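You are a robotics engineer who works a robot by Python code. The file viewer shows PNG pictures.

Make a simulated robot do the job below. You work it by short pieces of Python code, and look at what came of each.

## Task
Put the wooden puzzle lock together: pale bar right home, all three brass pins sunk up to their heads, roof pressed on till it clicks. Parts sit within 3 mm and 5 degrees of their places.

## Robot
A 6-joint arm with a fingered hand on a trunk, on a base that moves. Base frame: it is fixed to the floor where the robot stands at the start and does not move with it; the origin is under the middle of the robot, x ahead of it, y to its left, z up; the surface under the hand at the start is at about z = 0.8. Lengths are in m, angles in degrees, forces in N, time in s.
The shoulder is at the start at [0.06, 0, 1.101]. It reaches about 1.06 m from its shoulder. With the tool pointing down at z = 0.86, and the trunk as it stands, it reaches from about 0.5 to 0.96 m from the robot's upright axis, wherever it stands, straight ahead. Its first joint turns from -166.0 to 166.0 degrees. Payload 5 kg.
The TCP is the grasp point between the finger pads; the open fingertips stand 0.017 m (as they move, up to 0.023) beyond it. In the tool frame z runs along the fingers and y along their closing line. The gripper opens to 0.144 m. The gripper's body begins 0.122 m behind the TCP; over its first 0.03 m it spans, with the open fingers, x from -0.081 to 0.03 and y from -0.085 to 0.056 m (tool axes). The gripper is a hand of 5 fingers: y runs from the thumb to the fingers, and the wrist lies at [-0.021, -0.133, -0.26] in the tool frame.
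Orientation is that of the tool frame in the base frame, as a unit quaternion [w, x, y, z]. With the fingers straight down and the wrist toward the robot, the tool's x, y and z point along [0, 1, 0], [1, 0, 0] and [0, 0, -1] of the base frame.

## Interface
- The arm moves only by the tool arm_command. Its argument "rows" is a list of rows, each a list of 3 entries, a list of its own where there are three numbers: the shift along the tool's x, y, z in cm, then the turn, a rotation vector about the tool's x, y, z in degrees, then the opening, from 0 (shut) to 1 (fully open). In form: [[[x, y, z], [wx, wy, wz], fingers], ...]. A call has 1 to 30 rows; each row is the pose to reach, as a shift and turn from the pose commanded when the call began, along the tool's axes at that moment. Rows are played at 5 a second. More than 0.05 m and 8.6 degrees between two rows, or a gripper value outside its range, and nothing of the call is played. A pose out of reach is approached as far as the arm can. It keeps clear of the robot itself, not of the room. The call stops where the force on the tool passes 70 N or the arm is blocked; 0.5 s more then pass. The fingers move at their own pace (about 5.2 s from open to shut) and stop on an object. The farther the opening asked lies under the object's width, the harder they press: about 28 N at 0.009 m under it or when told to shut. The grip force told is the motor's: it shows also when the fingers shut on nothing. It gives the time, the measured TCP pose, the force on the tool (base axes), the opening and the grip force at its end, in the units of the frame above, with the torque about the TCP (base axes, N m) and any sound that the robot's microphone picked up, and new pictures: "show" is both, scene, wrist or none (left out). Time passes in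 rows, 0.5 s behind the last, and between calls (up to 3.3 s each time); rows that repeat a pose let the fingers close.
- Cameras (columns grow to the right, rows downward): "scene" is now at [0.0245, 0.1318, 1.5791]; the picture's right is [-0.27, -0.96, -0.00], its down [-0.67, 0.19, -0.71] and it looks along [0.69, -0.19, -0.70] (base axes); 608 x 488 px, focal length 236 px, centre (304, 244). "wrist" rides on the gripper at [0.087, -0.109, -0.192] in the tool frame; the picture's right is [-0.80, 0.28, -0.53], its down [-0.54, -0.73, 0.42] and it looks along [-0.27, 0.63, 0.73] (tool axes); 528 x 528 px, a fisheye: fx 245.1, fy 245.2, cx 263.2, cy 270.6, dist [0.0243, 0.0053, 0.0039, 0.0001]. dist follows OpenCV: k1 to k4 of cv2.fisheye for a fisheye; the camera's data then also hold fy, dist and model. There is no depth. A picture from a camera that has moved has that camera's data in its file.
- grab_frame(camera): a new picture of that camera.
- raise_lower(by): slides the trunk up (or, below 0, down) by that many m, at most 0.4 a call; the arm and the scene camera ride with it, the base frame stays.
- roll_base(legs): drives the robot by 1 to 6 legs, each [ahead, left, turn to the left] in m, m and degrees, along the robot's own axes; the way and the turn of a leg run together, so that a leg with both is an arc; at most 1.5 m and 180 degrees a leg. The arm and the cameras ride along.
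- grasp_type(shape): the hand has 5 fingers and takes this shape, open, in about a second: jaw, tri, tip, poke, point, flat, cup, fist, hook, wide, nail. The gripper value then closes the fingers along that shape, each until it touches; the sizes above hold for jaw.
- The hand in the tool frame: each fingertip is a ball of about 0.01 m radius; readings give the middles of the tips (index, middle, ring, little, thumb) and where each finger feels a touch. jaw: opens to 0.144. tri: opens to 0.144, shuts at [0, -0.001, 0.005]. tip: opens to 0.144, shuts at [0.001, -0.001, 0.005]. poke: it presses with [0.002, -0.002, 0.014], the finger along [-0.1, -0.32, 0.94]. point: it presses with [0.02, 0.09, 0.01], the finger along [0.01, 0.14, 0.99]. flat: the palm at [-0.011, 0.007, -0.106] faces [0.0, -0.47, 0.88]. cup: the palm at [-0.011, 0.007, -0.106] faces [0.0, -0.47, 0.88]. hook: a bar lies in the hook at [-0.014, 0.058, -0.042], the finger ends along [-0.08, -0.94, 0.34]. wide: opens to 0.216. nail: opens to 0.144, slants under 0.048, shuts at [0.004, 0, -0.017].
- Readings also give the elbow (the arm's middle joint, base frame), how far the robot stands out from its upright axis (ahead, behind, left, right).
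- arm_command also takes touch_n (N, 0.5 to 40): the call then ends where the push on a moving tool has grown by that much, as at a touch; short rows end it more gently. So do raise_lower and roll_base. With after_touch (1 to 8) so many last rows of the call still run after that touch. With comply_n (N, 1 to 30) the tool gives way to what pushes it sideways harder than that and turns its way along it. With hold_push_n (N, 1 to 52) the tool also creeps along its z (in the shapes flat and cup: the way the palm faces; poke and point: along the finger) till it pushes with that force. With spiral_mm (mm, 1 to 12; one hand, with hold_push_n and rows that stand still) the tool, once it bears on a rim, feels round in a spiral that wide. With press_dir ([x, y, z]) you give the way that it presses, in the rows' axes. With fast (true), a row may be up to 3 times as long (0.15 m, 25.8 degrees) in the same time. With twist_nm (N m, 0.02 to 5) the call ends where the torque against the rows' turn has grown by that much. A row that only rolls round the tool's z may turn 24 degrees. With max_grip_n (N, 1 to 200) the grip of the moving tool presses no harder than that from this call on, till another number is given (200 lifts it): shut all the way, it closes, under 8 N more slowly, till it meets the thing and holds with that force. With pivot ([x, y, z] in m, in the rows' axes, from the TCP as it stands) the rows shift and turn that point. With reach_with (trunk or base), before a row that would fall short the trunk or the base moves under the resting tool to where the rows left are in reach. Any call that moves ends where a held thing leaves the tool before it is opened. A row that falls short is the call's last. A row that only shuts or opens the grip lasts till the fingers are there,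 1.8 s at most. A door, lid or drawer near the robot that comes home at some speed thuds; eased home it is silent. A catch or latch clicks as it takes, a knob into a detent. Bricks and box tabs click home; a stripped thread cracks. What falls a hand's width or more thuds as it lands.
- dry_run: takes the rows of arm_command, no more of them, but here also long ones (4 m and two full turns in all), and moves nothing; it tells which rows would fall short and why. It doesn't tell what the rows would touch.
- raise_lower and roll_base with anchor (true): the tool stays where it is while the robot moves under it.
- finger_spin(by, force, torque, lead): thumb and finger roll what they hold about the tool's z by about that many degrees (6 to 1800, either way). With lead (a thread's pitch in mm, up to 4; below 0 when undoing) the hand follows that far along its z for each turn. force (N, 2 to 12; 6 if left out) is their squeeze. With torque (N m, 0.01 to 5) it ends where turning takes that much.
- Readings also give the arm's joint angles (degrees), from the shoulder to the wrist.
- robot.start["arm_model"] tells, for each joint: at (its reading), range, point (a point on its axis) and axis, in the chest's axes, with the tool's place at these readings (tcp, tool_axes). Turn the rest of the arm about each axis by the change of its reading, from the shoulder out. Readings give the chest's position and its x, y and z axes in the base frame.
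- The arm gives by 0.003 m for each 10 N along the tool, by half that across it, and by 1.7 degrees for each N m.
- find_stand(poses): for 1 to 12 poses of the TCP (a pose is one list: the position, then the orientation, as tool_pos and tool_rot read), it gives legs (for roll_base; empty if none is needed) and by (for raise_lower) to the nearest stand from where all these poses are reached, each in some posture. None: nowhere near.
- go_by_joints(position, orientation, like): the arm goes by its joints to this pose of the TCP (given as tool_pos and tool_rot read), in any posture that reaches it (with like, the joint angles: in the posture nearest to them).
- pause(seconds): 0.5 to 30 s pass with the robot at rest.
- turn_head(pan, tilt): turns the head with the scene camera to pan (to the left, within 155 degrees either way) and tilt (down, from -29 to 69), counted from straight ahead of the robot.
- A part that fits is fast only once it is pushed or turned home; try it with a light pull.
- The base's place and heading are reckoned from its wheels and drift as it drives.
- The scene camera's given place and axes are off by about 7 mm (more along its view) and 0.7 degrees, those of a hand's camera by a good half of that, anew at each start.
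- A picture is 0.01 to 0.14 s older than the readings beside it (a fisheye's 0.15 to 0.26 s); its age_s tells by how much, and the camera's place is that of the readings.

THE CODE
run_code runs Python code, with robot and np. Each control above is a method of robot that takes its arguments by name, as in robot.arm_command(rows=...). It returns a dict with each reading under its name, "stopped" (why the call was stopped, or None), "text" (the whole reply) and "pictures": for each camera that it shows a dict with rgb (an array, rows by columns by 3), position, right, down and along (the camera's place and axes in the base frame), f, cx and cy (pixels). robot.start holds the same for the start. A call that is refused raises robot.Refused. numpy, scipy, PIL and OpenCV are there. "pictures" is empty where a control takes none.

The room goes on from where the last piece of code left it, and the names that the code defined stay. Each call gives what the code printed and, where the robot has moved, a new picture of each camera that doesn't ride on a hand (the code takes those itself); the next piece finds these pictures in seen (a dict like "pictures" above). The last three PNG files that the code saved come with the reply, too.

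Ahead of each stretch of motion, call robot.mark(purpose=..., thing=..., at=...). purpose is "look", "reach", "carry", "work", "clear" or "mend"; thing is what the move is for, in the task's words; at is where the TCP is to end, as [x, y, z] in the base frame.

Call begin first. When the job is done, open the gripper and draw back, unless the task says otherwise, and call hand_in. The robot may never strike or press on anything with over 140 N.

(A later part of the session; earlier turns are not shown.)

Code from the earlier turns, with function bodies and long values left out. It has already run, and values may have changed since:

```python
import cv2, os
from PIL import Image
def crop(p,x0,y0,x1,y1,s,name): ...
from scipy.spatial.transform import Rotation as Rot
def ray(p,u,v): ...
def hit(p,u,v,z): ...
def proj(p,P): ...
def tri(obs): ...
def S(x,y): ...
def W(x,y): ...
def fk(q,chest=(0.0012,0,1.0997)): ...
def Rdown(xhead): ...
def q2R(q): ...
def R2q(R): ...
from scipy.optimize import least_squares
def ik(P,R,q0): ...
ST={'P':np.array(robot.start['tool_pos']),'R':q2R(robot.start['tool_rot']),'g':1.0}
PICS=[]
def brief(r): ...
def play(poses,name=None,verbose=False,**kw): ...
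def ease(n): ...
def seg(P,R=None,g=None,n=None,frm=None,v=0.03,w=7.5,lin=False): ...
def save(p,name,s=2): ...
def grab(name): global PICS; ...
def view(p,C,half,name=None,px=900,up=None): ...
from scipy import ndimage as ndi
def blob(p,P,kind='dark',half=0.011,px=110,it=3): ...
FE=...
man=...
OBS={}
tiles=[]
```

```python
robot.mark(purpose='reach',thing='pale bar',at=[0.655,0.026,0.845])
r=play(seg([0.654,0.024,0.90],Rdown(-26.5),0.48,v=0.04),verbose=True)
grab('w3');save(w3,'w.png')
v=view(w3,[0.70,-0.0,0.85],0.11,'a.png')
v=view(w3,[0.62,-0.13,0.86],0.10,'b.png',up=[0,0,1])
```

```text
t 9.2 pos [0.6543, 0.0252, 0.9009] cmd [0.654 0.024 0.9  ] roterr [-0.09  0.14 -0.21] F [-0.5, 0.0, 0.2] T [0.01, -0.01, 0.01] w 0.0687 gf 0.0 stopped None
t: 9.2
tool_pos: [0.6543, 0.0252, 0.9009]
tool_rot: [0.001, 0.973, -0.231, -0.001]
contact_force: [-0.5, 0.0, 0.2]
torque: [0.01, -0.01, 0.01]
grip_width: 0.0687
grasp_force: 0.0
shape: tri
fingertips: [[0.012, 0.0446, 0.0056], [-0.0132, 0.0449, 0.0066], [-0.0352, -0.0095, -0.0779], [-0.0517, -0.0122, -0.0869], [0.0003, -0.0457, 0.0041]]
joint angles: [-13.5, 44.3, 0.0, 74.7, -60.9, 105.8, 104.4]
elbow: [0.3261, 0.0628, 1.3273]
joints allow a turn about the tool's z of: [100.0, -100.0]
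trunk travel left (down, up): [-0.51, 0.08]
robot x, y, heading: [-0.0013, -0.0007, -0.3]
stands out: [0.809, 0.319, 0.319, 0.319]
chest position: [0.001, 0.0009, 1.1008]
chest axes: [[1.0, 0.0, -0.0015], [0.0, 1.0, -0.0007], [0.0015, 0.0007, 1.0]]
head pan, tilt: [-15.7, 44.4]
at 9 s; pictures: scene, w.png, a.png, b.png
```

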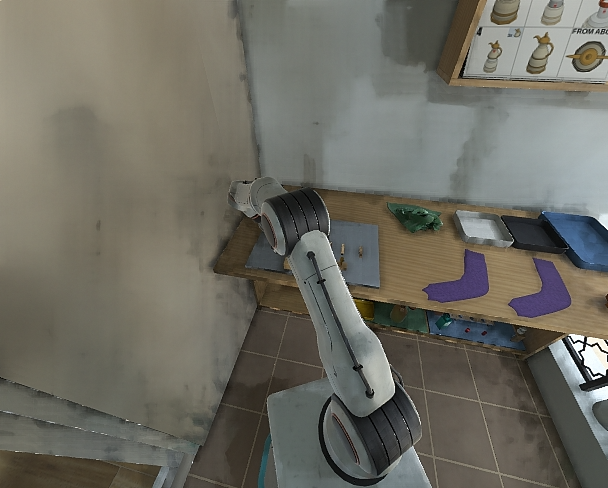

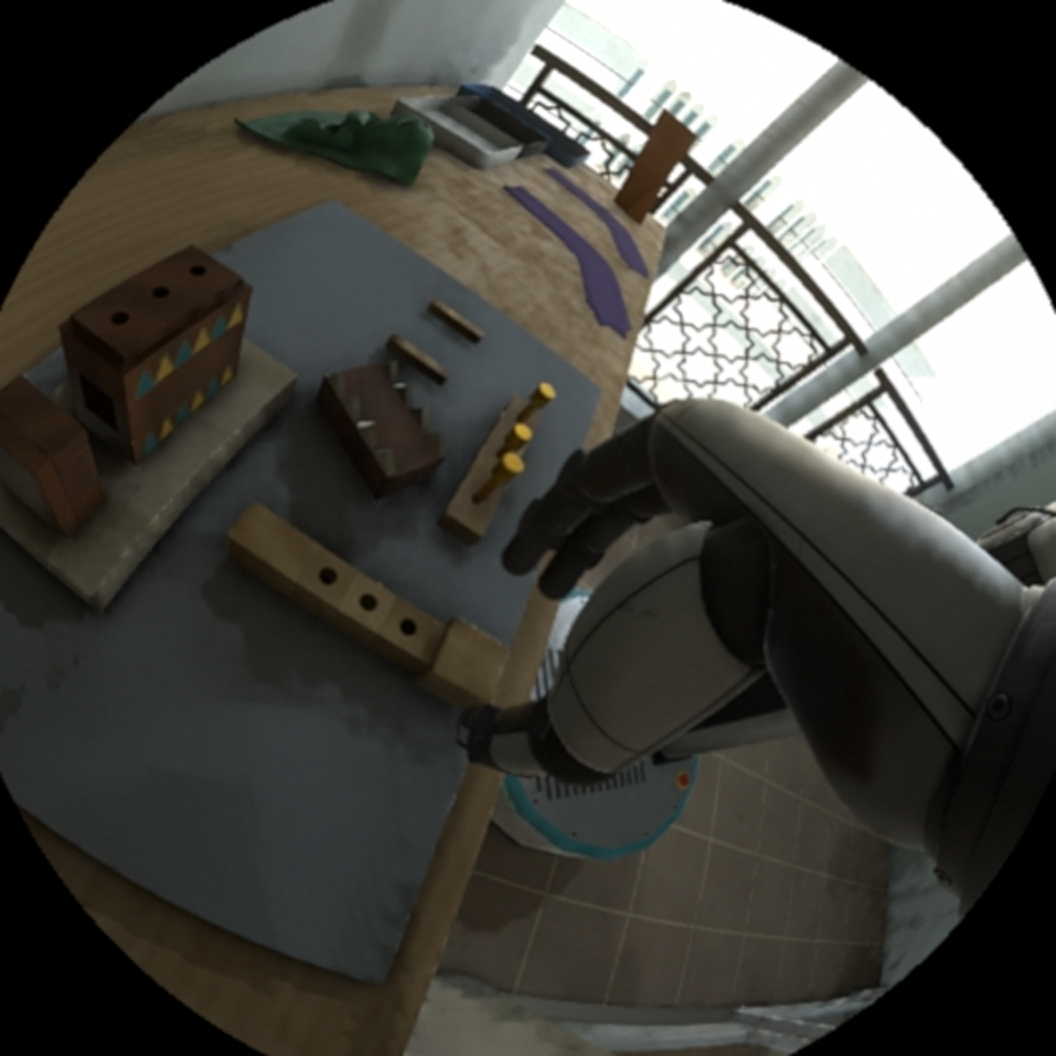

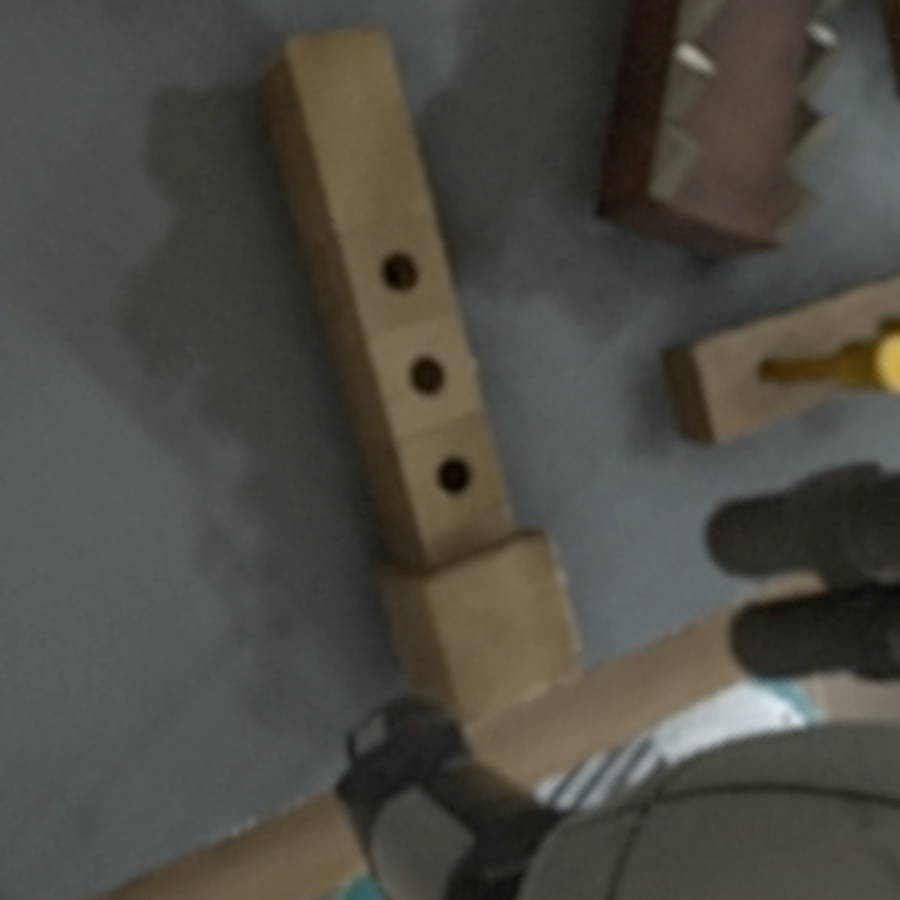

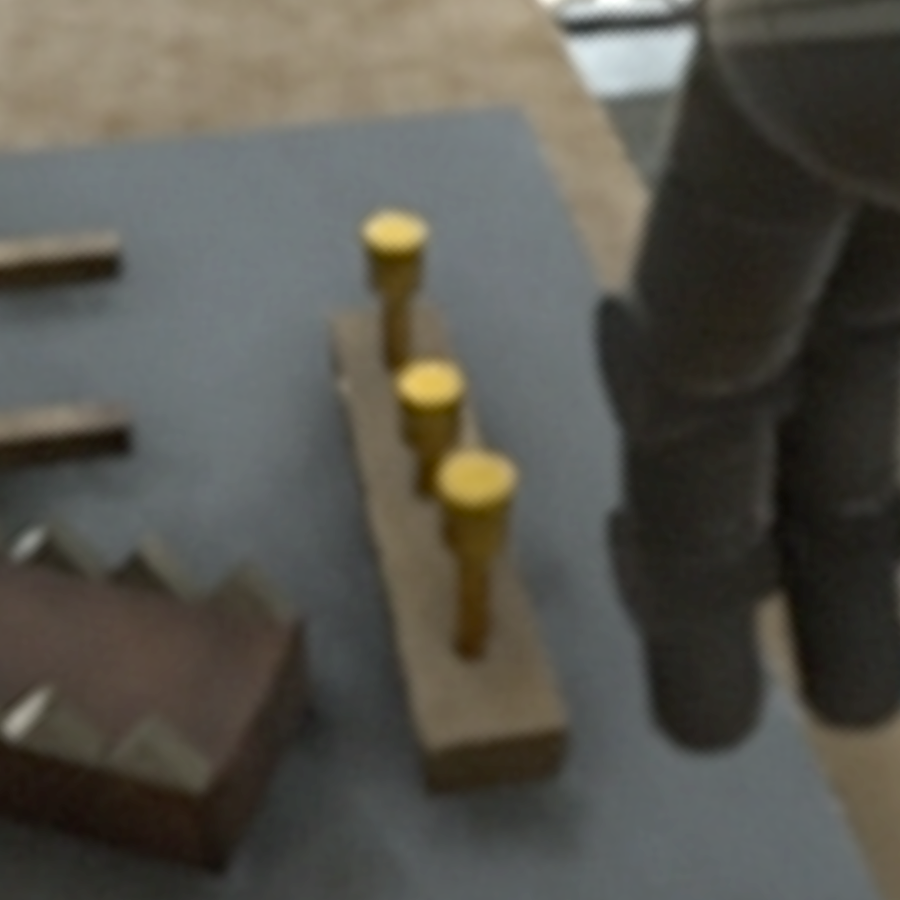

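```python
def addobs(nm,k,xy2,kind=None,X=None):
    p=globals()[nm];u,v_=xy2[0]/2-.25,xy2[1]/2-.25
    if kind:
        o,d=ray(p,u,v_);uv,ar,im,cc=blob(p,o+d*np.linalg.norm(np.array(X)-o),kind);OBS[(nm,k)]=uv
        im=im.copy();cv2.circle(im,(int(cc[0]),int(cc[1])),2,(255,0,0),-1);return im
    OBS[(nm,k)]=np.array([u,v_])
t=[]
for k,xy in dict(b1=(408,626),b2=(368,602),b3=(328,576),h1=(121,318),h2=(161,292),h3=(198,270),y1=(166,365),y2=(203,337),y3=(236,314)).items():
    t.append(addobs('w3',k,xy,FE[k][1],FE[k][0]))
OBS.pop(('w0','b1'),None)
# tiles for manual corners
def tiles_for(pts,names,half=0.015,px=200,cam=lambda n:globals()[n]):
    rows=[];VV={}
    for nm in names:
        row=[]
        for k,X in pts.items():
            v=view(cam(nm),X,half*(1 if X[2]>0.5 else 3),px=px);VV[(nm,k)]=v;im=v['rgb'].copy()
            c=px//2
            for a in range(0,px,20): cv2.line(im,(a,0),(a,4),(255,255,255));cv2.line(im,(0,a),(4,a),(255,255,255))
            cv2.circle(im,(c,c),1,(255,0,0),-1);cv2.putText(im,nm+' '+k,(8,px-6),0,.45,(255,255,0));row.append(im)
        rows.append(np.hstack(row))
    return np.vstack(rows),VV
man2={'mFR':dict(w0=(189.4*2,320.6*2),w1=(481,860),w3=(598,388)),'mBR':dict(w2=(480,353),w3=(334,200)),'mFL':dict(w0=(94.6*2,152.4*2),w3=(385,983)),
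'pL':dict(w1=(163,659),w2=(430,692),w3=(513,462)),'pM':dict(w1=(239,694),w2=(480,665),w3=(522,431)),'pR':dict(w1=(315,720),w2=(541,634),w3=(546,390))}
pts={}
for k,dd in man2.items():
    X,res=tri([(globals()[n],xy[0]/2-.25,xy[1]/2-.25) for n,xy in dd.items()]);pts[k]=X;print(k,X,np.array(res)*1000)
im,VV=tiles_for(pts,['w0','w1','w2','w3'],half=0.02)
Image.fromarray(im).save('a.png');Image.fromarray(np.hstack(t)).save('b.png')
```

```text
mFR [ 0.4605 -0.2936  0.8163] [4.567  2.9858 7.4177]
mBR [ 0.7954 -0.4433  0.8318] [0.2299 0.2282]
mFL [0.7098 0.2016 0.8183] [1.6485 1.6508]
pL [ 0.64   -0.0928  0.8885] [3.8483 2.0121 1.901 ]
pM [ 0.6187 -0.1361  0.8726] [3.967  2.0754 2.4949]
pR [ 0.596  -0.18    0.8803] [4.0431 1.5705 2.6138]
at 9 s; pictures: a.png, b.png
```

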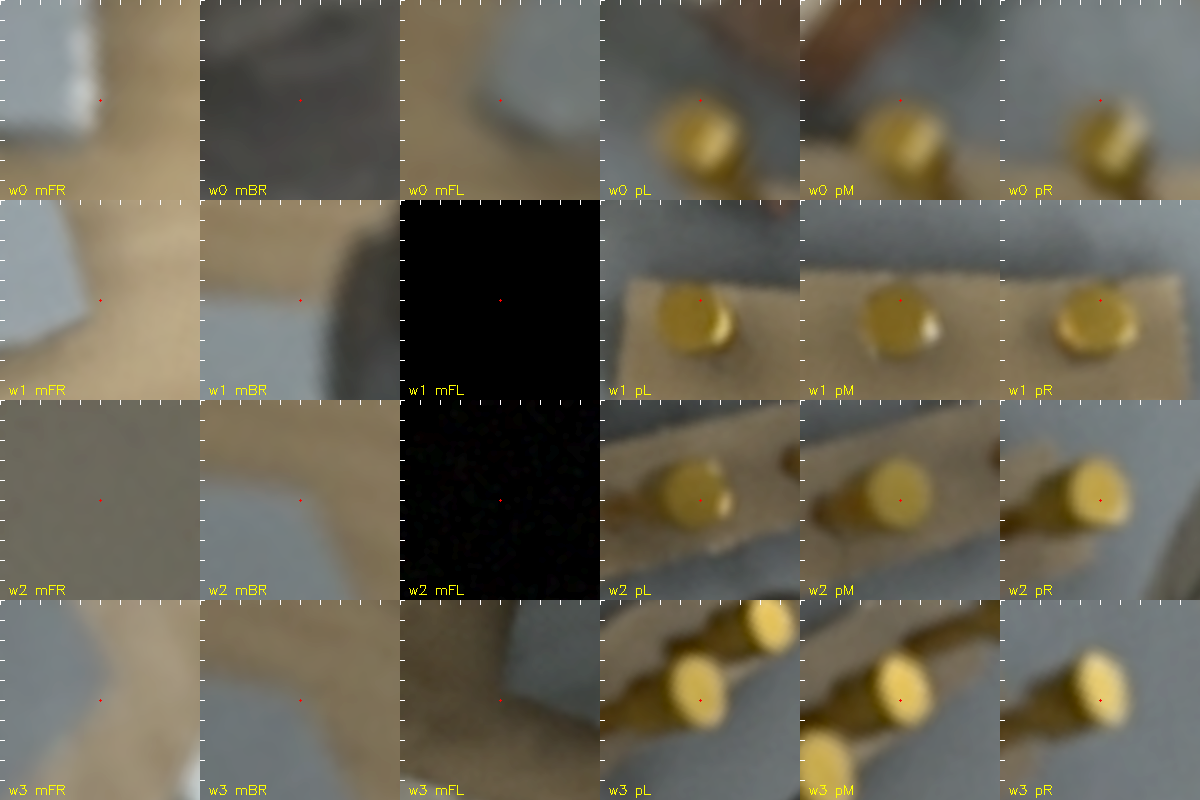

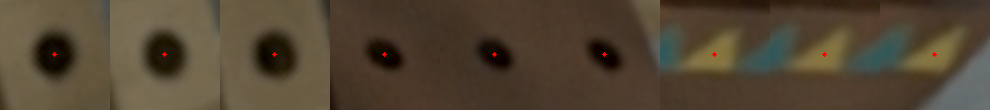

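```python
def fromtile(VV,nm,k,x,y,px=200):
    v=VV[(nm,k)];x%=px;y%=px
    OBS[(nm,k)]=np.array([ndi.map_coordinates(v['uv'][...,i],[[y],[x]],order=1)[0] for i in (0,1)],float)
for a in [('w0','mFR',96,135),('w0','mFL',476,97),('w0','pL',702,135),('w0','pM',902,140),('w0','pR',1108,138),
('w1','mFR',90,317),('w1','pL',692,319),('w1','pM',899,321),('w1','pR',1099,320),
('w2','mBR',311,484),('w2','pL',698,494),('w2','pM',899,493),('w2','pR',1099,493),
('w3','mFR',110,688),('w3','mBR',304,688),('w3','mFL',502,691),('w3','pL',698,690),('w3','pM',904,689),('w3','pR',1103,688)]: fromtile(VV,*a)
CAL={'he':np.zeros(6),'pv':{}}
def corr(p,he,pv=None):
    R=np.array([p['right'],p['down'],p['along']]).T
    U,_,Vt=np.linalg.svd(R);R=U@Vt
    o=np.array(p['position'])+R@he[:3];R=R@Rot.from_rotvec(he[3:]).as_matrix()
    if pv is not None: o=o+pv[:3];R=Rot.from_rotvec(pv[3:]).as_matrix()@R
    q=dict(p);q.update(position=o,right=R[:,0],down=R[:,1],along=R[:,2]);return q
def cam(nm,usepv=True): return corr(globals()[nm],CAL['he'],CAL['pv'].get(nm) if usepv else None)
PT={}
def BA(sp=0.0004,sr=0.08):
    ks=sorted({k for _,k in OBS if sum(1 for _,k2 in OBS if k2==k)>1});ns=sorted({n for n,_ in OBS})
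    X0=np.array([tri([(cam(n),*uv) for (n,k2),uv in OBS.items() if k2==k])[0] for k in ks])
    def f(x,det=False):
        he=x[:6];pv=x[6:6+6*len(ns)].reshape(-1,6);X=x[6+6*len(ns):].reshape(-1,3);res=[];D={}
        for i,n in enumerate(ns):
            c=corr(globals()[n],he,pv[i]);kk=[k for k in ks if (n,k) in OBS]
            e=proj(c,X[[ks.index(k) for k in kk]])-np.array([OBS[(n,k)] for k in kk])
            sg=np.array([0.4 if k[0] in 'mcf' else 0.2 for k in kk])*(1.5 if n=='w0' else 1)
            res.append((e/sg[:,None]).ravel());D[n]=dict(zip(kk,e.round(2).tolist()))
        if det: return D
        return np.r_[np.concatenate(res),he[:3]/0.004,he[3:]/np.radians(0.4),(pv[:,:3]/sp).ravel(),(pv[:,3:]/np.radians(sr)).ravel()]
    s=least_squares(f,np.r_[CAL['he'],np.zeros(6*len(ns)),X0.ravel()],x_scale=0.001,loss='soft_l1',f_scale=2)
    sd=np.sqrt(np.diag(np.linalg.inv(s.jac.T@s.jac)))
    CAL['he']=s.x[:6];CAL['pv']=dict(zip(ns,s.x[6:6+6*len(ns)].reshape(-1,6)))
    PT.update(zip(ks,s.x[6+6*len(ns):].reshape(-1,3)))
    print('cost',s.cost,'n',len(s.fun),'he mm',s.x[:3]*1000,sd[:3]*1000,'deg',np.degrees(s.x[3:6]),np.degrees(sd[3:6]))
    for n in ns: print(n,(CAL['pv'][n][:3]*1000).round(2),np.degrees(CAL['pv'][n][3:]).round(2),'bad',{k:e for k,e in f(s.x,True)[n].items() if np.hypot(*e)>.5})
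    for k,d in zip(ks,sd[6+6*len(ns):].reshape(-1,3)): print(k,PT[k],(d*1000).round(1))
BA()
# fingertips overlay
def tipsW(r): return np.array(r['tool_pos'])+np.array(r['fingertips'])@q2R(r['tool_rot']).T
c=cam('w3');v=view(c,ST['P'],0.075);im=v['rgb'].copy()
for T in tipsW(ST['r'])[[0,1,4]]:
    uv=proj(v,T)[0];cv2.circle(im,tuple(int(a) for a in uv),int(v['f']*0.01/np.linalg.norm(T-v['position'])),(255,0,0),1)
Image.fromarray(im).save('a.png')
```

```text
cost 22.411598946239867 n 138 he mm [6.3669 1.9194 2.3595] [2.6867 2.2693 3.391 ] deg [-0.3866 -0.2896 -0.1209] [0.1318 0.1373 0.1986]
w0 [0.04 0.1  0.16] [ 0.05 -0.05  0.01] bad {'mFL': [-1.13, -0.75], 'pL': [-0.41, -0.4]}
w1 [ 0.06 -0.36 -0.62] [-0.08  0.1   0.08] bad {}
w2 [-0.12  0.54  0.61] [ 0.04 -0.   -0.13] bad {}
w3 [ 0.02 -0.22 -0.16] [-0.01 -0.05  0.02] bad {}
b1 [0.6867 0.0043 0.8434] [1.  1.  4.7]
b2 [ 0.71   -0.0072  0.8439] [1.  1.  4.7]
b3 [ 0.7334 -0.0191  0.8439] [0.9 0.9 4.7]
h1 [ 0.8634 -0.0927  0.9203] [0.9 0.9 4.7]
h2 [ 0.8516 -0.1156  0.9204] [0.8 0.8 4.7]
h3 [ 0.84   -0.139   0.9203] [0.8 0.7 4.7]
mBR [ 0.792  -0.4618  0.8205] [1.4 5.9 6. ]
mFL [0.7065 0.2027 0.8212] [1.9 2.1 5.6]
mFR [ 0.4527 -0.2964  0.8127] [1.2 1.4 4.9]
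pL [ 0.6328 -0.0952  0.8833] [0.9 0.8 4.7]
pM [ 0.6105 -0.1397  0.8672] [0.8 0.8 4.7]
pR [ 0.5878 -0.1843  0.8752] [0.8 0.8 4.7]
y1 [ 0.8383 -0.0865  0.8994] [0.8 0.8 4.7]
y2 [ 0.8261 -0.1102  0.8996] [0.8 0.8 4.7]
y3 [ 0.8143 -0.1342  0.899 ] [0.7 0.7 4.7]
at 9 s; pictures: a.png
```

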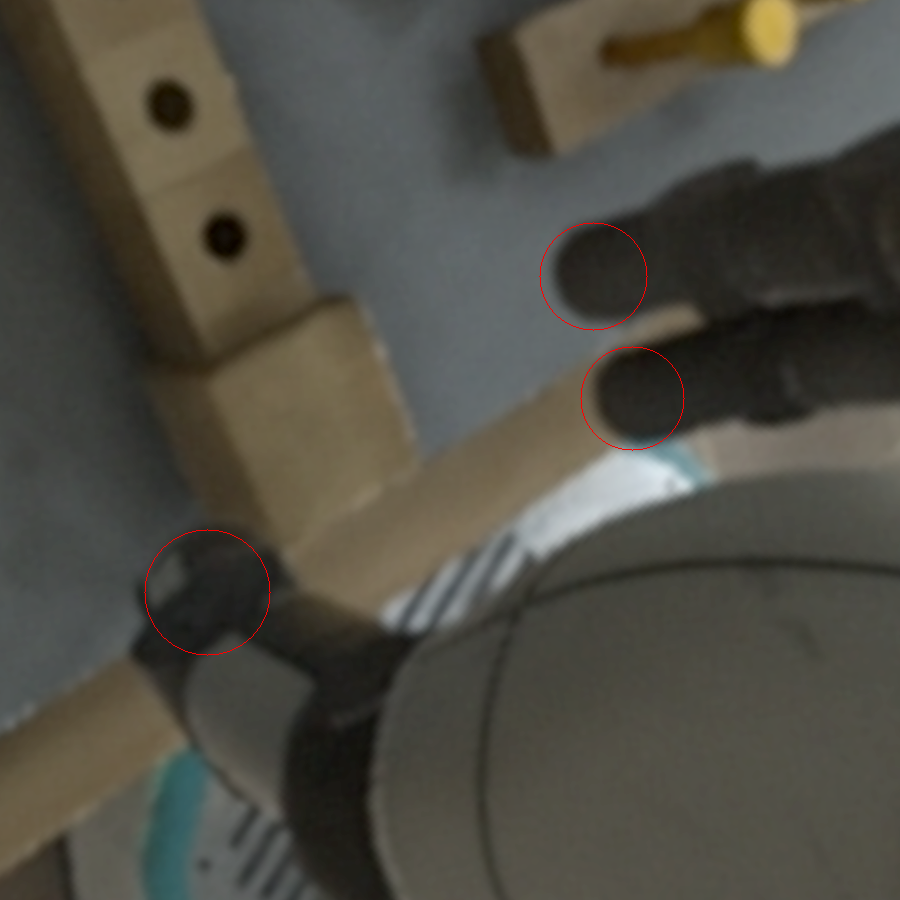

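```python
def Rz(a): return Rot.from_euler('z',a,degrees=True).as_matrix()
def box_edges(b):
    lo,hi=np.array(b[0],float),np.array(b[1],float);E=[]
    for ax in range(3):
        o=[a for a in range(3) if a!=ax]
        for i in (0,1):
            for j in (0,1):
                A=lo.copy();A[o[0]]=(lo,hi)[i][o[0]];A[o[1]]=(lo,hi)[j][o[1]];B=A.copy();B[ax]=hi[ax];E.append((A,B))
    return E
def visible(Pl,ol,boxes,eps=0.0003):
    vis=np.ones(len(Pl),bool);d=ol-Pl
    for lo,hi in boxes:
        t1=(np.array(lo)+eps-Pl)/d;t2=(np.array(hi)-eps-Pl)/d
        tn=np.minimum(t1,t2).max(1);tf=np.maximum(t1,t2).min(1)
        vis&=~((tn<tf)&(tf>0))
    return vis
def sample(model,par,N=None):
    T,R,boxes,extra=model(par);E=[e for b in boxes for e in box_edges(b)]+extra
    if N is None: N=[max(2,int(np.linalg.norm(np.array(B)-np.array(A))/0.003)) for A,B in E]
    Pl=[];Dl=[];I=[]
    for i,((A,B),n) in enumerate(zip(E,N)):
        A=np.array(A);B=np.array(B);L=np.linalg.norm(B-A)+1e-9;m=min(0.3,0.0025/L)
        s=np.linspace(m,1-m,n)[:,None];Pl.append(A+(B-A)*s);Dl.append(np.tile((B-A)/L,(n,1)));I+=[i]*n
    return np.vstack(Pl),np.vstack(Dl),np.array(I),N,T,R,boxes
def overlay(c,model,par,C,half,px=600,up=None,gain=1.0,v=None,col=(255,0,0)):
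    if v is None:
        v=view(c,C,half,px=px,up=up);v['rgb']=np.clip(v['rgb']*float(gain),0,255).astype(np.uint8)
    Pl,Dl,I,N,T,R,boxes=sample(model,par);vis=visible(Pl,R.T@(c['position']-T),boxes)
    for uv in proj(v,Pl[vis]@R.T+T): cv2.circle(v['rgb'],(int(round(uv[0])),int(round(uv[1]))),1,col,-1)
    return v
def edgefit(model,par,free,cams,rng=(3,2,1.5,1.2),pts=None,thr=3.0,prior=None,skip=None,quiet=False):
    par=dict(par)
    for rg in rng:
        Pl,Dl,I,N,T,R,boxes=sample(model,par);M=[]
        for c in cams:
            vis=visible(Pl,R.T@(c['position']-T),boxes)
            Pw=Pl@R.T+T;uv=proj(c,Pw);tg=proj(c,Pw+0.001*Dl@R.T)-uv;tg/=np.linalg.norm(tg,axis=1)[:,None]+1e-12;nr=np.c_[-tg[:,1],tg[:,0]]
            vis&=(uv.min(1)>5)&(uv.max(1)<522)&(np.hypot(uv[:,0]-263,uv[:,1]-270)<280)
            if skip is not None: vis&=~skip(c,uv,Pl,I)
            ss=np.arange(-rg-.5,rg+.51,0.1);G=(c['rgb']/255.)**0.75*255
            pr=0
            for tt in (-1,0,1):
                q=uv[:,None]+nr[:,None]*ss[None,:,None]+tt*tg[:,None]
                pr=pr+np.stack([ndi.map_coordinates(G[...,ch],[q[...,1],q[...,0]],order=3,mode='nearest') for ch in range(3)],-1)/3
            gr=np.linalg.norm(pr[:,10:]-pr[:,:-10],axis=2)/np.sqrt(3);k=gr.argmax(1);off=ss[5:-5][k];gm=gr.max(1)
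            ok=vis&(gm>thr)&(k>0)&(k<gr.shape[1]-1)
            M.append((ok,uv+nr*off[:,None],nr,np.minimum(gm/12,1)))
        def f(x):
            pp=dict(par);pp.update(zip(free,x));Pl,_,_,_,T,R,_=sample(model,pp,N);Pw=Pl@R.T+T
            res=[(((proj(c,Pw[ok])-t[ok])*nr[ok]).sum(1)*w[ok]) for c,(ok,t,nr,w) in zip(cams,M)]
            if pts: res+=[(proj(c,R@np.array(L)+T)[0]-uv)*3 for c,L,uv in pts]
            if prior: res.append(np.array([(pp[k]-m)/s*0.3 for k,(m,s) in prior.items()]))
            res.append(np.array([(pp[k]-par[k])*(0.01 if k in('yaw','pitch','roll') else 20) for k in free]))
            return np.concatenate(res)
        s=least_squares(f,[par[k] for k in free],loss='cauchy',f_scale=0.3,x_scale=[1 if k in('yaw','pitch','roll') else .001 for k in free]);par.update(zip(free,s.x))
    sd=np.sqrt(np.diag(np.linalg.pinv(s.jac.T@s.jac)))*0.3
    if not quiet: print('n',len(s.fun),'med',np.median(np.abs(s.fun)).round(2),{k:(round(float(par[k]),4),round(float(d),4)) for k,d in zip(free,sd)})
    return par
def frame(p): return np.array([p['x'],p['y'],p['z']]),Rot.from_euler('ZYX',[p['yaw'],p.get('pitch',0),p.get('roll',0)],degrees=True).as_matrix()
def barM(p):
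    T,R=frame(p)
    return T,R,[([p['sh'],-p['hw'],-p['h']],[p['tip'],p['hw'],0]),([p['end'],-p['kw'],-p['kb']],[p['sh'],p['kw'],p['kt']])],[]
def rect(x,hw,z0,z1): return [([x,-hw,z0],[x,hw,z0]),([x,-hw,z1],[x,hw,z1]),([x,-hw,z0],[x,-hw,z1]),([x,hw,z0],[x,hw,z1])]
def lockM(p):
    T,R=frame(p)
    return T,R,[([-p['bl'],-p['bw'],-p['bh']],[p['bl'],p['bw'],0]),([-p['l'],-p['w'],-p['H']],[p['l'],p['w'],-p['bh']]),([p['k0'],-p['kw'],-p['H']],[p['k1'],p['kw'],-p['kt']]),([p['p0'],-p['pw'],-p['pb']],[p['p1'],p['pw'],-p['H']])],rect(-p['l'],p['tw'],-p['t0'],-p['t1'])+rect(p['l'],p['tw'],-p['t0'],-p['t1'])
bar=dict(x=.71,y=-.0072,z=.8438,yaw=-26.6,sh=-.045,tip=.085,hw=.013,h=.024,end=-.085,kw=.019,kb=.024,kt=.008,pitch=0,roll=0)
lock=dict(x=.8516,y=-.1157,z=.9203,yaw=63.2,bl=.042,bw=.02,bh=.008,l=.046,w=.025,H=.08,k0=.072,k1=.102,kw=.025,kt=.015,p0=-.08,p1=.115,pw=.055,pb=.1,tw=.014,t0=.05,t1=.025)
cs=[cam(n) for n in ['w0','w1','w2','w3']]
def grid(ims,n=2): return np.vstack([np.hstack(ims[i:i+n]) for i in range(0,len(ims),n)])
Image.fromarray(grid([overlay(c,barM,bar,[.71,-.007,.835],.1,gain=1.3)['rgb'] for c in cs])).save('a.png')
Image.fromarray(grid([overlay(c,lockM,lock,[.855,-.10,.87],.11,gain=1.3,col=(0,255,0))['rgb'] for c in cs])).save('b.png')
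```

```text
at 9 s; pictures: a.png, b.png
```

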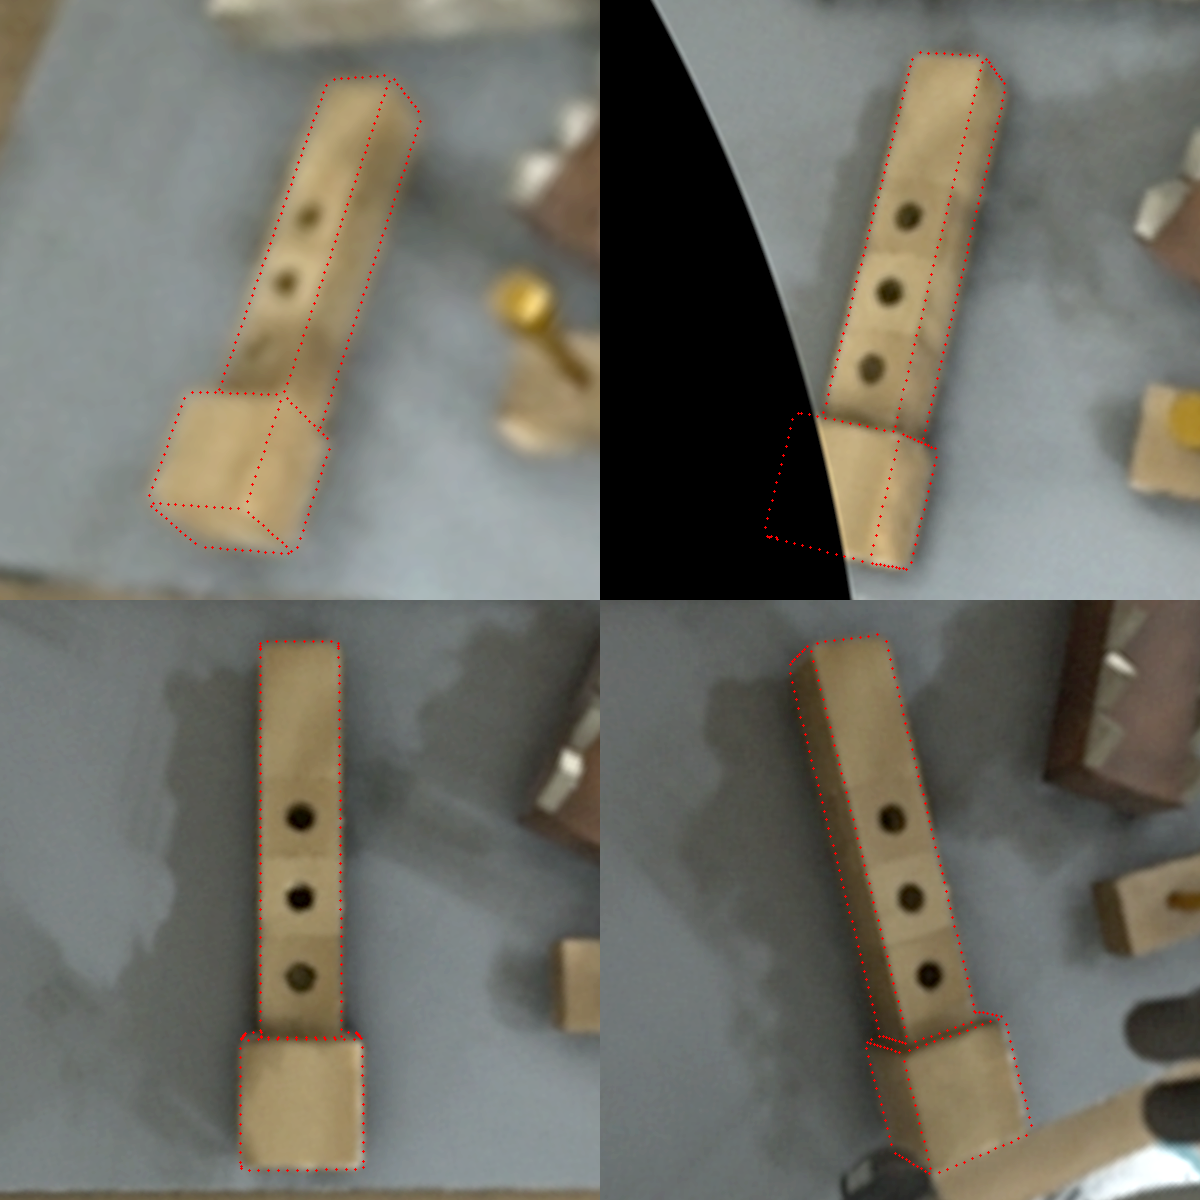

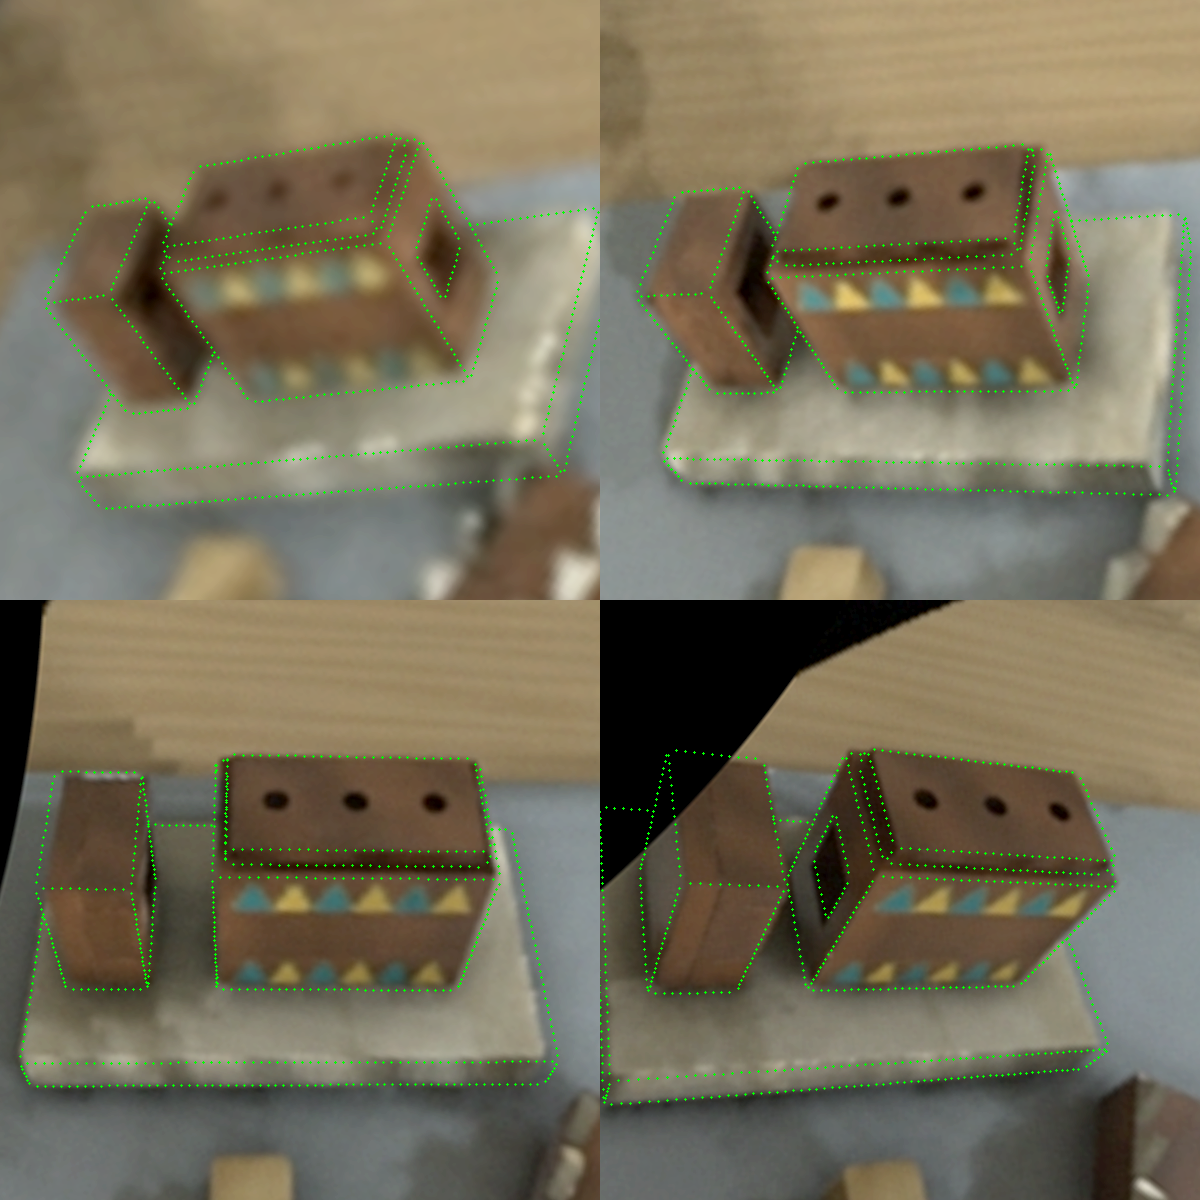

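```python
def holepts(pref,names,order):
    return [(cam(n),[0.026*s,0,0],OBS[(n,pref+str(i))]) for n in names for i,s in zip((1,2,3),order) if (n,pref+str(i)) in OBS]
bar=edgefit(barM,bar,['x','y','z','yaw','sh','tip','hw','h','end','kw','kb','kt'],cs,pts=holepts('b',['w1','w2','w3'],(-1,0,1)),rng=(2,1.5,1.2))
lock.update(p0=-.075,t1=.028,t0=.054)
lock=edgefit(lockM,lock,list(lock),cs,pts=holepts('h',['w1','w2','w3'],(1,0,-1)),rng=(2,1.5,1.2))
Image.fromarray(grid([overlay(c,barM,bar,[.71,-.007,.835],.1,gain=1.3)['rgb'] for c in cs])).save('a.png')
Image.fromarray(grid([overlay(c,lockM,lock,[.852,-.116,.885],.07,gain=1.6,col=(0,255,0))['rgb'] for c in cs])).save('b.png')
```

```text
n 802 med 0.12 {'x': (0.7101, 0.0001), 'y': (-0.0072, 0.0), 'z': (0.8441, 0.0001), 'yaw': (-26.8238, 0.0393), 'sh': (-0.0459, 0.0001), 'tip': (0.0842, 0.0001), 'hw': (0.0132, 0.0), 'h': (0.025, 0.0002), 'end': (-0.0847, 0.0001), 'kw': (0.0188, 0.0001), 'kb': (0.0239, 0.0004), 'kt': (0.0083, 0.0002)}
n 2248 med 0.15 {'x': (0.852, 0.0001), 'y': (-0.1157, 0.0), 'z': (0.92, 0.0001), 'yaw': (63.1659, 0.0313), 'bl': (0.0442, 0.0001), 'bw': (0.0203, 0.0001), 'bh': (0.0058, 0.0001), 'l': (0.0448, 0.0), 'w': (0.0245, 0.0001), 'H': (0.0775, 0.0001), 'k0': (0.0699, 0.0001), 'k1': (0.0996, 0.0001), 'kw': (0.0242, 0.0001), 'kt': (0.0174, 0.0001), 'p0': (-0.0747, 0.0001), 'p1': (0.1148, 0.0001), 'pw': (0.0547, 0.0001), 'pb': (0.1007, 0.0002), 'tw': (0.0131, 0.0002), 't0': (0.0563, 0.0003), 't1': (0.0304, 0.0003)}
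at 9 s; pictures: a.png, b.png
```

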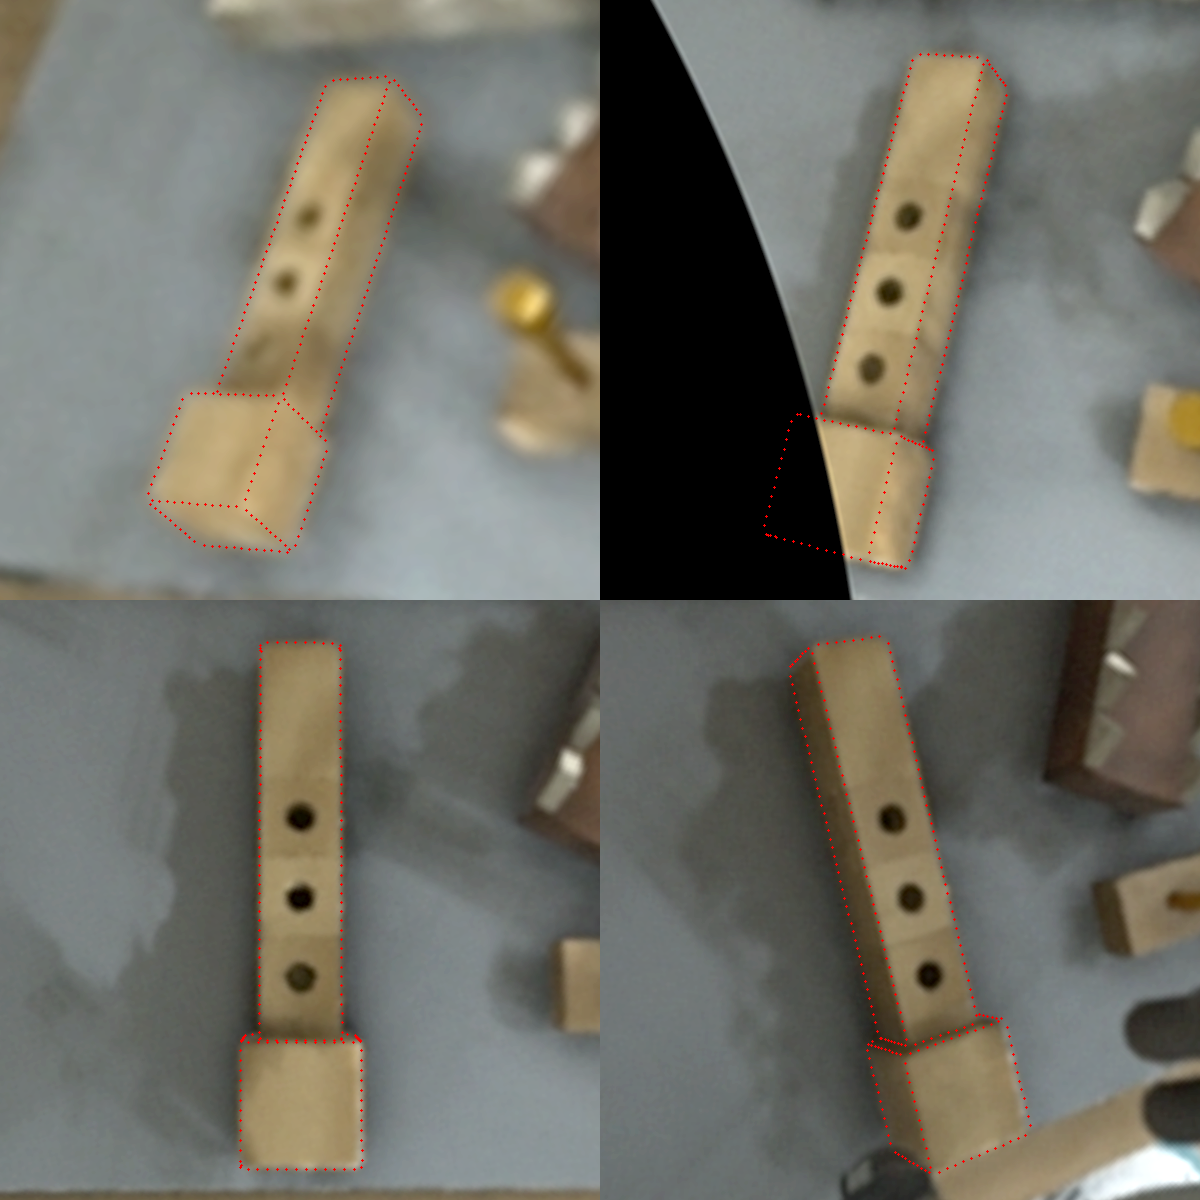

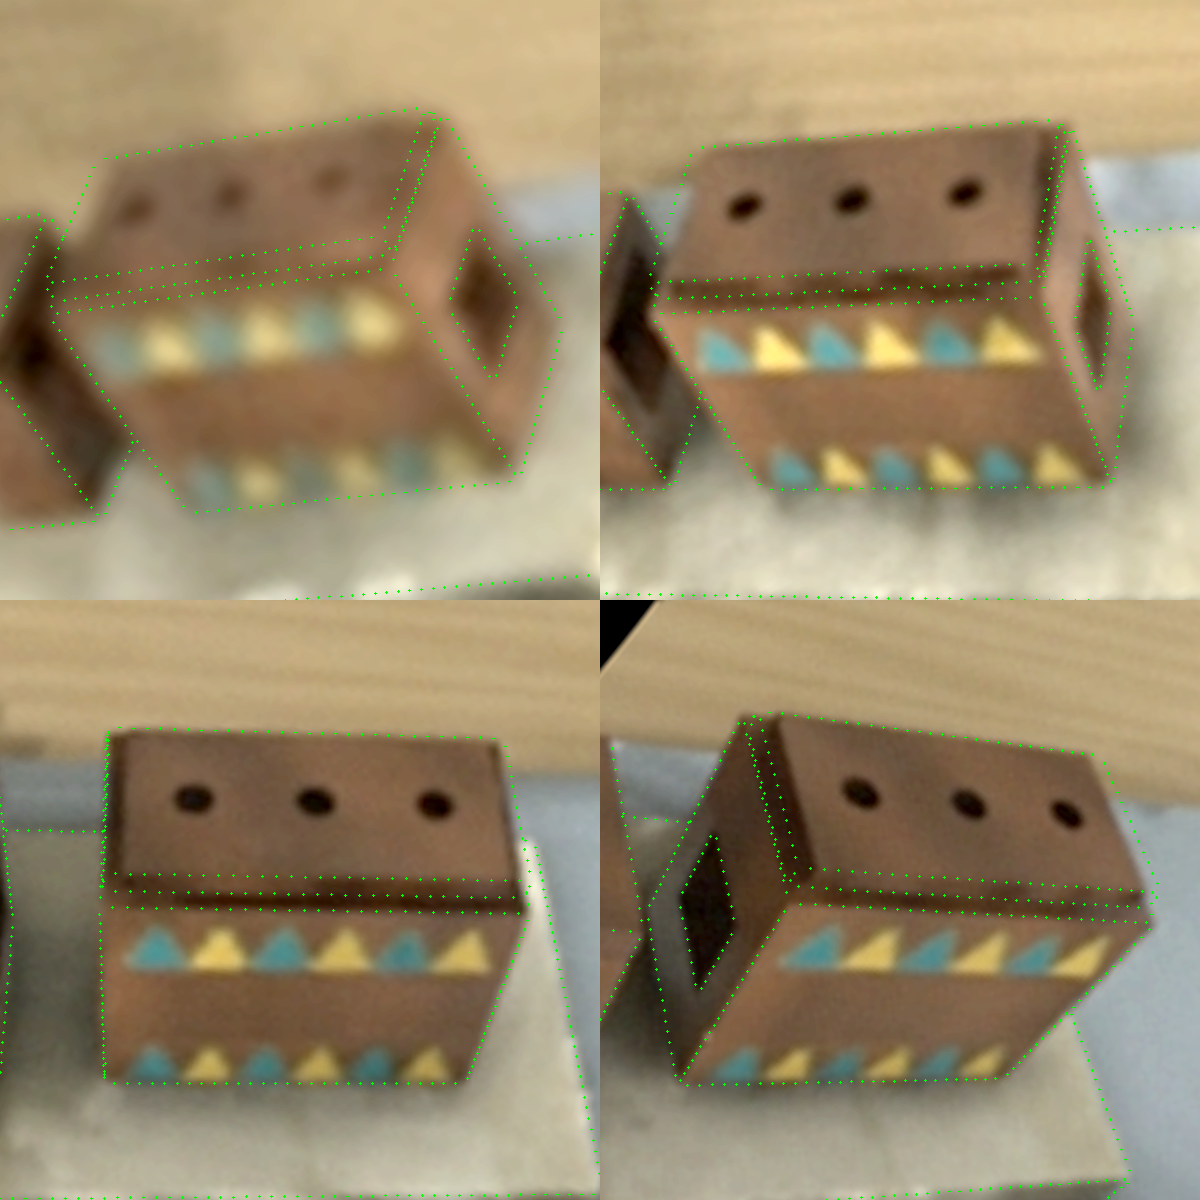

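```python
lock['bl']=0.0405
def Ry(a): return Rot.from_euler('y',a,degrees=True).as_matrix()
def Rx(a): return Rot.from_euler('x',a,degrees=True).as_matrix()
Tb,Rb=frame(bar);Tl,Rl=frame(lock)
Rg=Rdown(bar['yaw'])@Ry(18)
Pg=Tb+Rb@np.array([-0.0653-0.0025,0,-0.006])-Rg@np.array([0,-0.0005,0.005])
print(Pg)
q=ST['r']['joint angles']
def chk(poses,q=None,every=1):
    q=ST['r']['joint angles'] if q is None else q
    for i,(P,R,g) in enumerate(poses):
        q,c=ik(P,R,q)
        if i%every==0 or i==len(poses)-1: print(P.round(3),np.round(q),round(c,5),fk(q)[2][[3,5,6]].round(2).tolist())
    return q
q=chk(seg(Pg,Rg),every=5)
Ri=Rdown(lock['yaw'])@Ry(18)
Pi=Tl+Rl@np.array([-0.215,0,-0.03])
q=chk(seg(Pi,Ri,frm=(Pg+[0,0,.1],Rg,0)),q,3)
q=chk(seg(Pi+0.1*Rl[:,0],Ri,frm=(Pi,Ri,0)),q,2)
```

```text
[0.648  0.0236 0.8429]
[0.653 0.024 0.892] [-14.  43.   0.  78. -60. 101. 110.] 0.0 [[0.32, 0.07, 1.33], [0.68, 0.16, 1.15], [0.67, 0.12, 1.09]]
[0.648 0.024 0.843] [-19.  42.   0.  92. -63.  83. 139.] 0.0 [[0.31, 0.08, 1.34], [0.62, 0.19, 1.08], [0.61, 0.14, 1.03]]
[0.649 0.021 0.942] [-18.  32.   0.  91. -66.  93. 129.] 0.0 [[0.27, 0.07, 1.38], [0.62, 0.19, 1.18], [0.61, 0.14, 1.13]]
[ 0.659 -0.011  0.937] [-15.  29.   0.  97. -67.  82. 127.] 0.0 [[0.26, 0.05, 1.39], [0.6, 0.15, 1.18], [0.61, 0.1, 1.13]]
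[ 0.68  -0.075  0.927] [ -6.  25.   0. 106. -70.  60. 122.] 0.0 [[0.24, 0.02, 1.4], [0.58, 0.06, 1.17], [0.6, 0.02, 1.11]]
[ 0.706 -0.156  0.914] [  8.  24.   0. 109. -71.  31. 111.] 0.0 [[0.24, -0.02, 1.41], [0.56, -0.07, 1.16], [0.59, -0.1, 1.1]]
[ 0.731 -0.232  0.902] [ 22.  30.   0. 101. -16.   9.  42.] 0.0 [[0.26, -0.08, 1.39], [0.57, -0.2, 1.14], [0.61, -0.22, 1.09]]
[ 0.748 -0.288  0.893] [ 30.  39.   0.  89.  38.  22. -35.] 0.0 [[0.28, -0.13, 1.35], [0.58, -0.3, 1.13], [0.63, -0.31, 1.08]]
[ 0.755 -0.308  0.89 ] [ 33.  43.   0.  82.  39.  29. -44.] 0.0 [[0.29, -0.14, 1.33], [0.59, -0.34, 1.13], [0.64, -0.34, 1.08]]
[ 0.758 -0.302  0.89 ] [ 32.  43.   0.  82.  38.  29. -43.] 0.0 [[0.29, -0.14, 1.33], [0.59, -0.33, 1.13], [0.64, -0.33, 1.08]]
[ 0.777 -0.263  0.89 ] [ 28.  42.   0.  83.  37.  26. -37.] 0.0 [[0.3, -0.12, 1.34], [0.61, -0.29, 1.13], [0.66, -0.3, 1.08]]
[ 0.797 -0.224  0.89 ] [ 24.  42.   0.  83.  33.  23. -30.] 0.0 [[0.31, -0.11, 1.33], [0.63, -0.25, 1.13], [0.68, -0.26, 1.08]]
[ 0.8   -0.218  0.89 ] [ 23.  42.   0.  83.  32.  23. -28.] 0.0 [[0.31, -0.11, 1.33], [0.64, -0.25, 1.13], [0.68, -0.25, 1.08]]
at 9 s; pictures: none, as the robot has not moved
```

```python
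robot.mark(purpose='reach',thing='pale bar',at=Pg.tolist())
r=play(seg(Pg,Rg,0.37,n=7))
grab('w4')
c=cam('w4')
v=overlay(c,barM,bar,[.69,0.003,.84],.1,px=900,gain=1.3)
for T in tipsW(r)[[0,1,4]]:
    print((T-Tb)@Rb)
    uv=proj(v,T)[0];cv2.circle(v['rgb'],tuple(int(a) for a in uv),int(v['f']*0.009/np.linalg.norm(T-v['position'])),(0,255,0),1)
Image.fromarray(v['rgb']).save('a.png');save(w4,'w.png')
```

```text
t 11.1 pos [0.6489, 0.0248, 0.8428] cmd [0.648  0.0236 0.8429] roterr [0.15 0.1  0.14] F [-0.4, -0.7, 0.3] T [-0.01, 0.02, 0.01] w 0.0516 gf 0.0 stopped None
[-0.0556 -0.0347 -0.0038]
[-0.0794 -0.0353 -0.0109]
[-0.0696  0.0412 -0.0052]
at 11 s; pictures: scene, a.png, w.png
```

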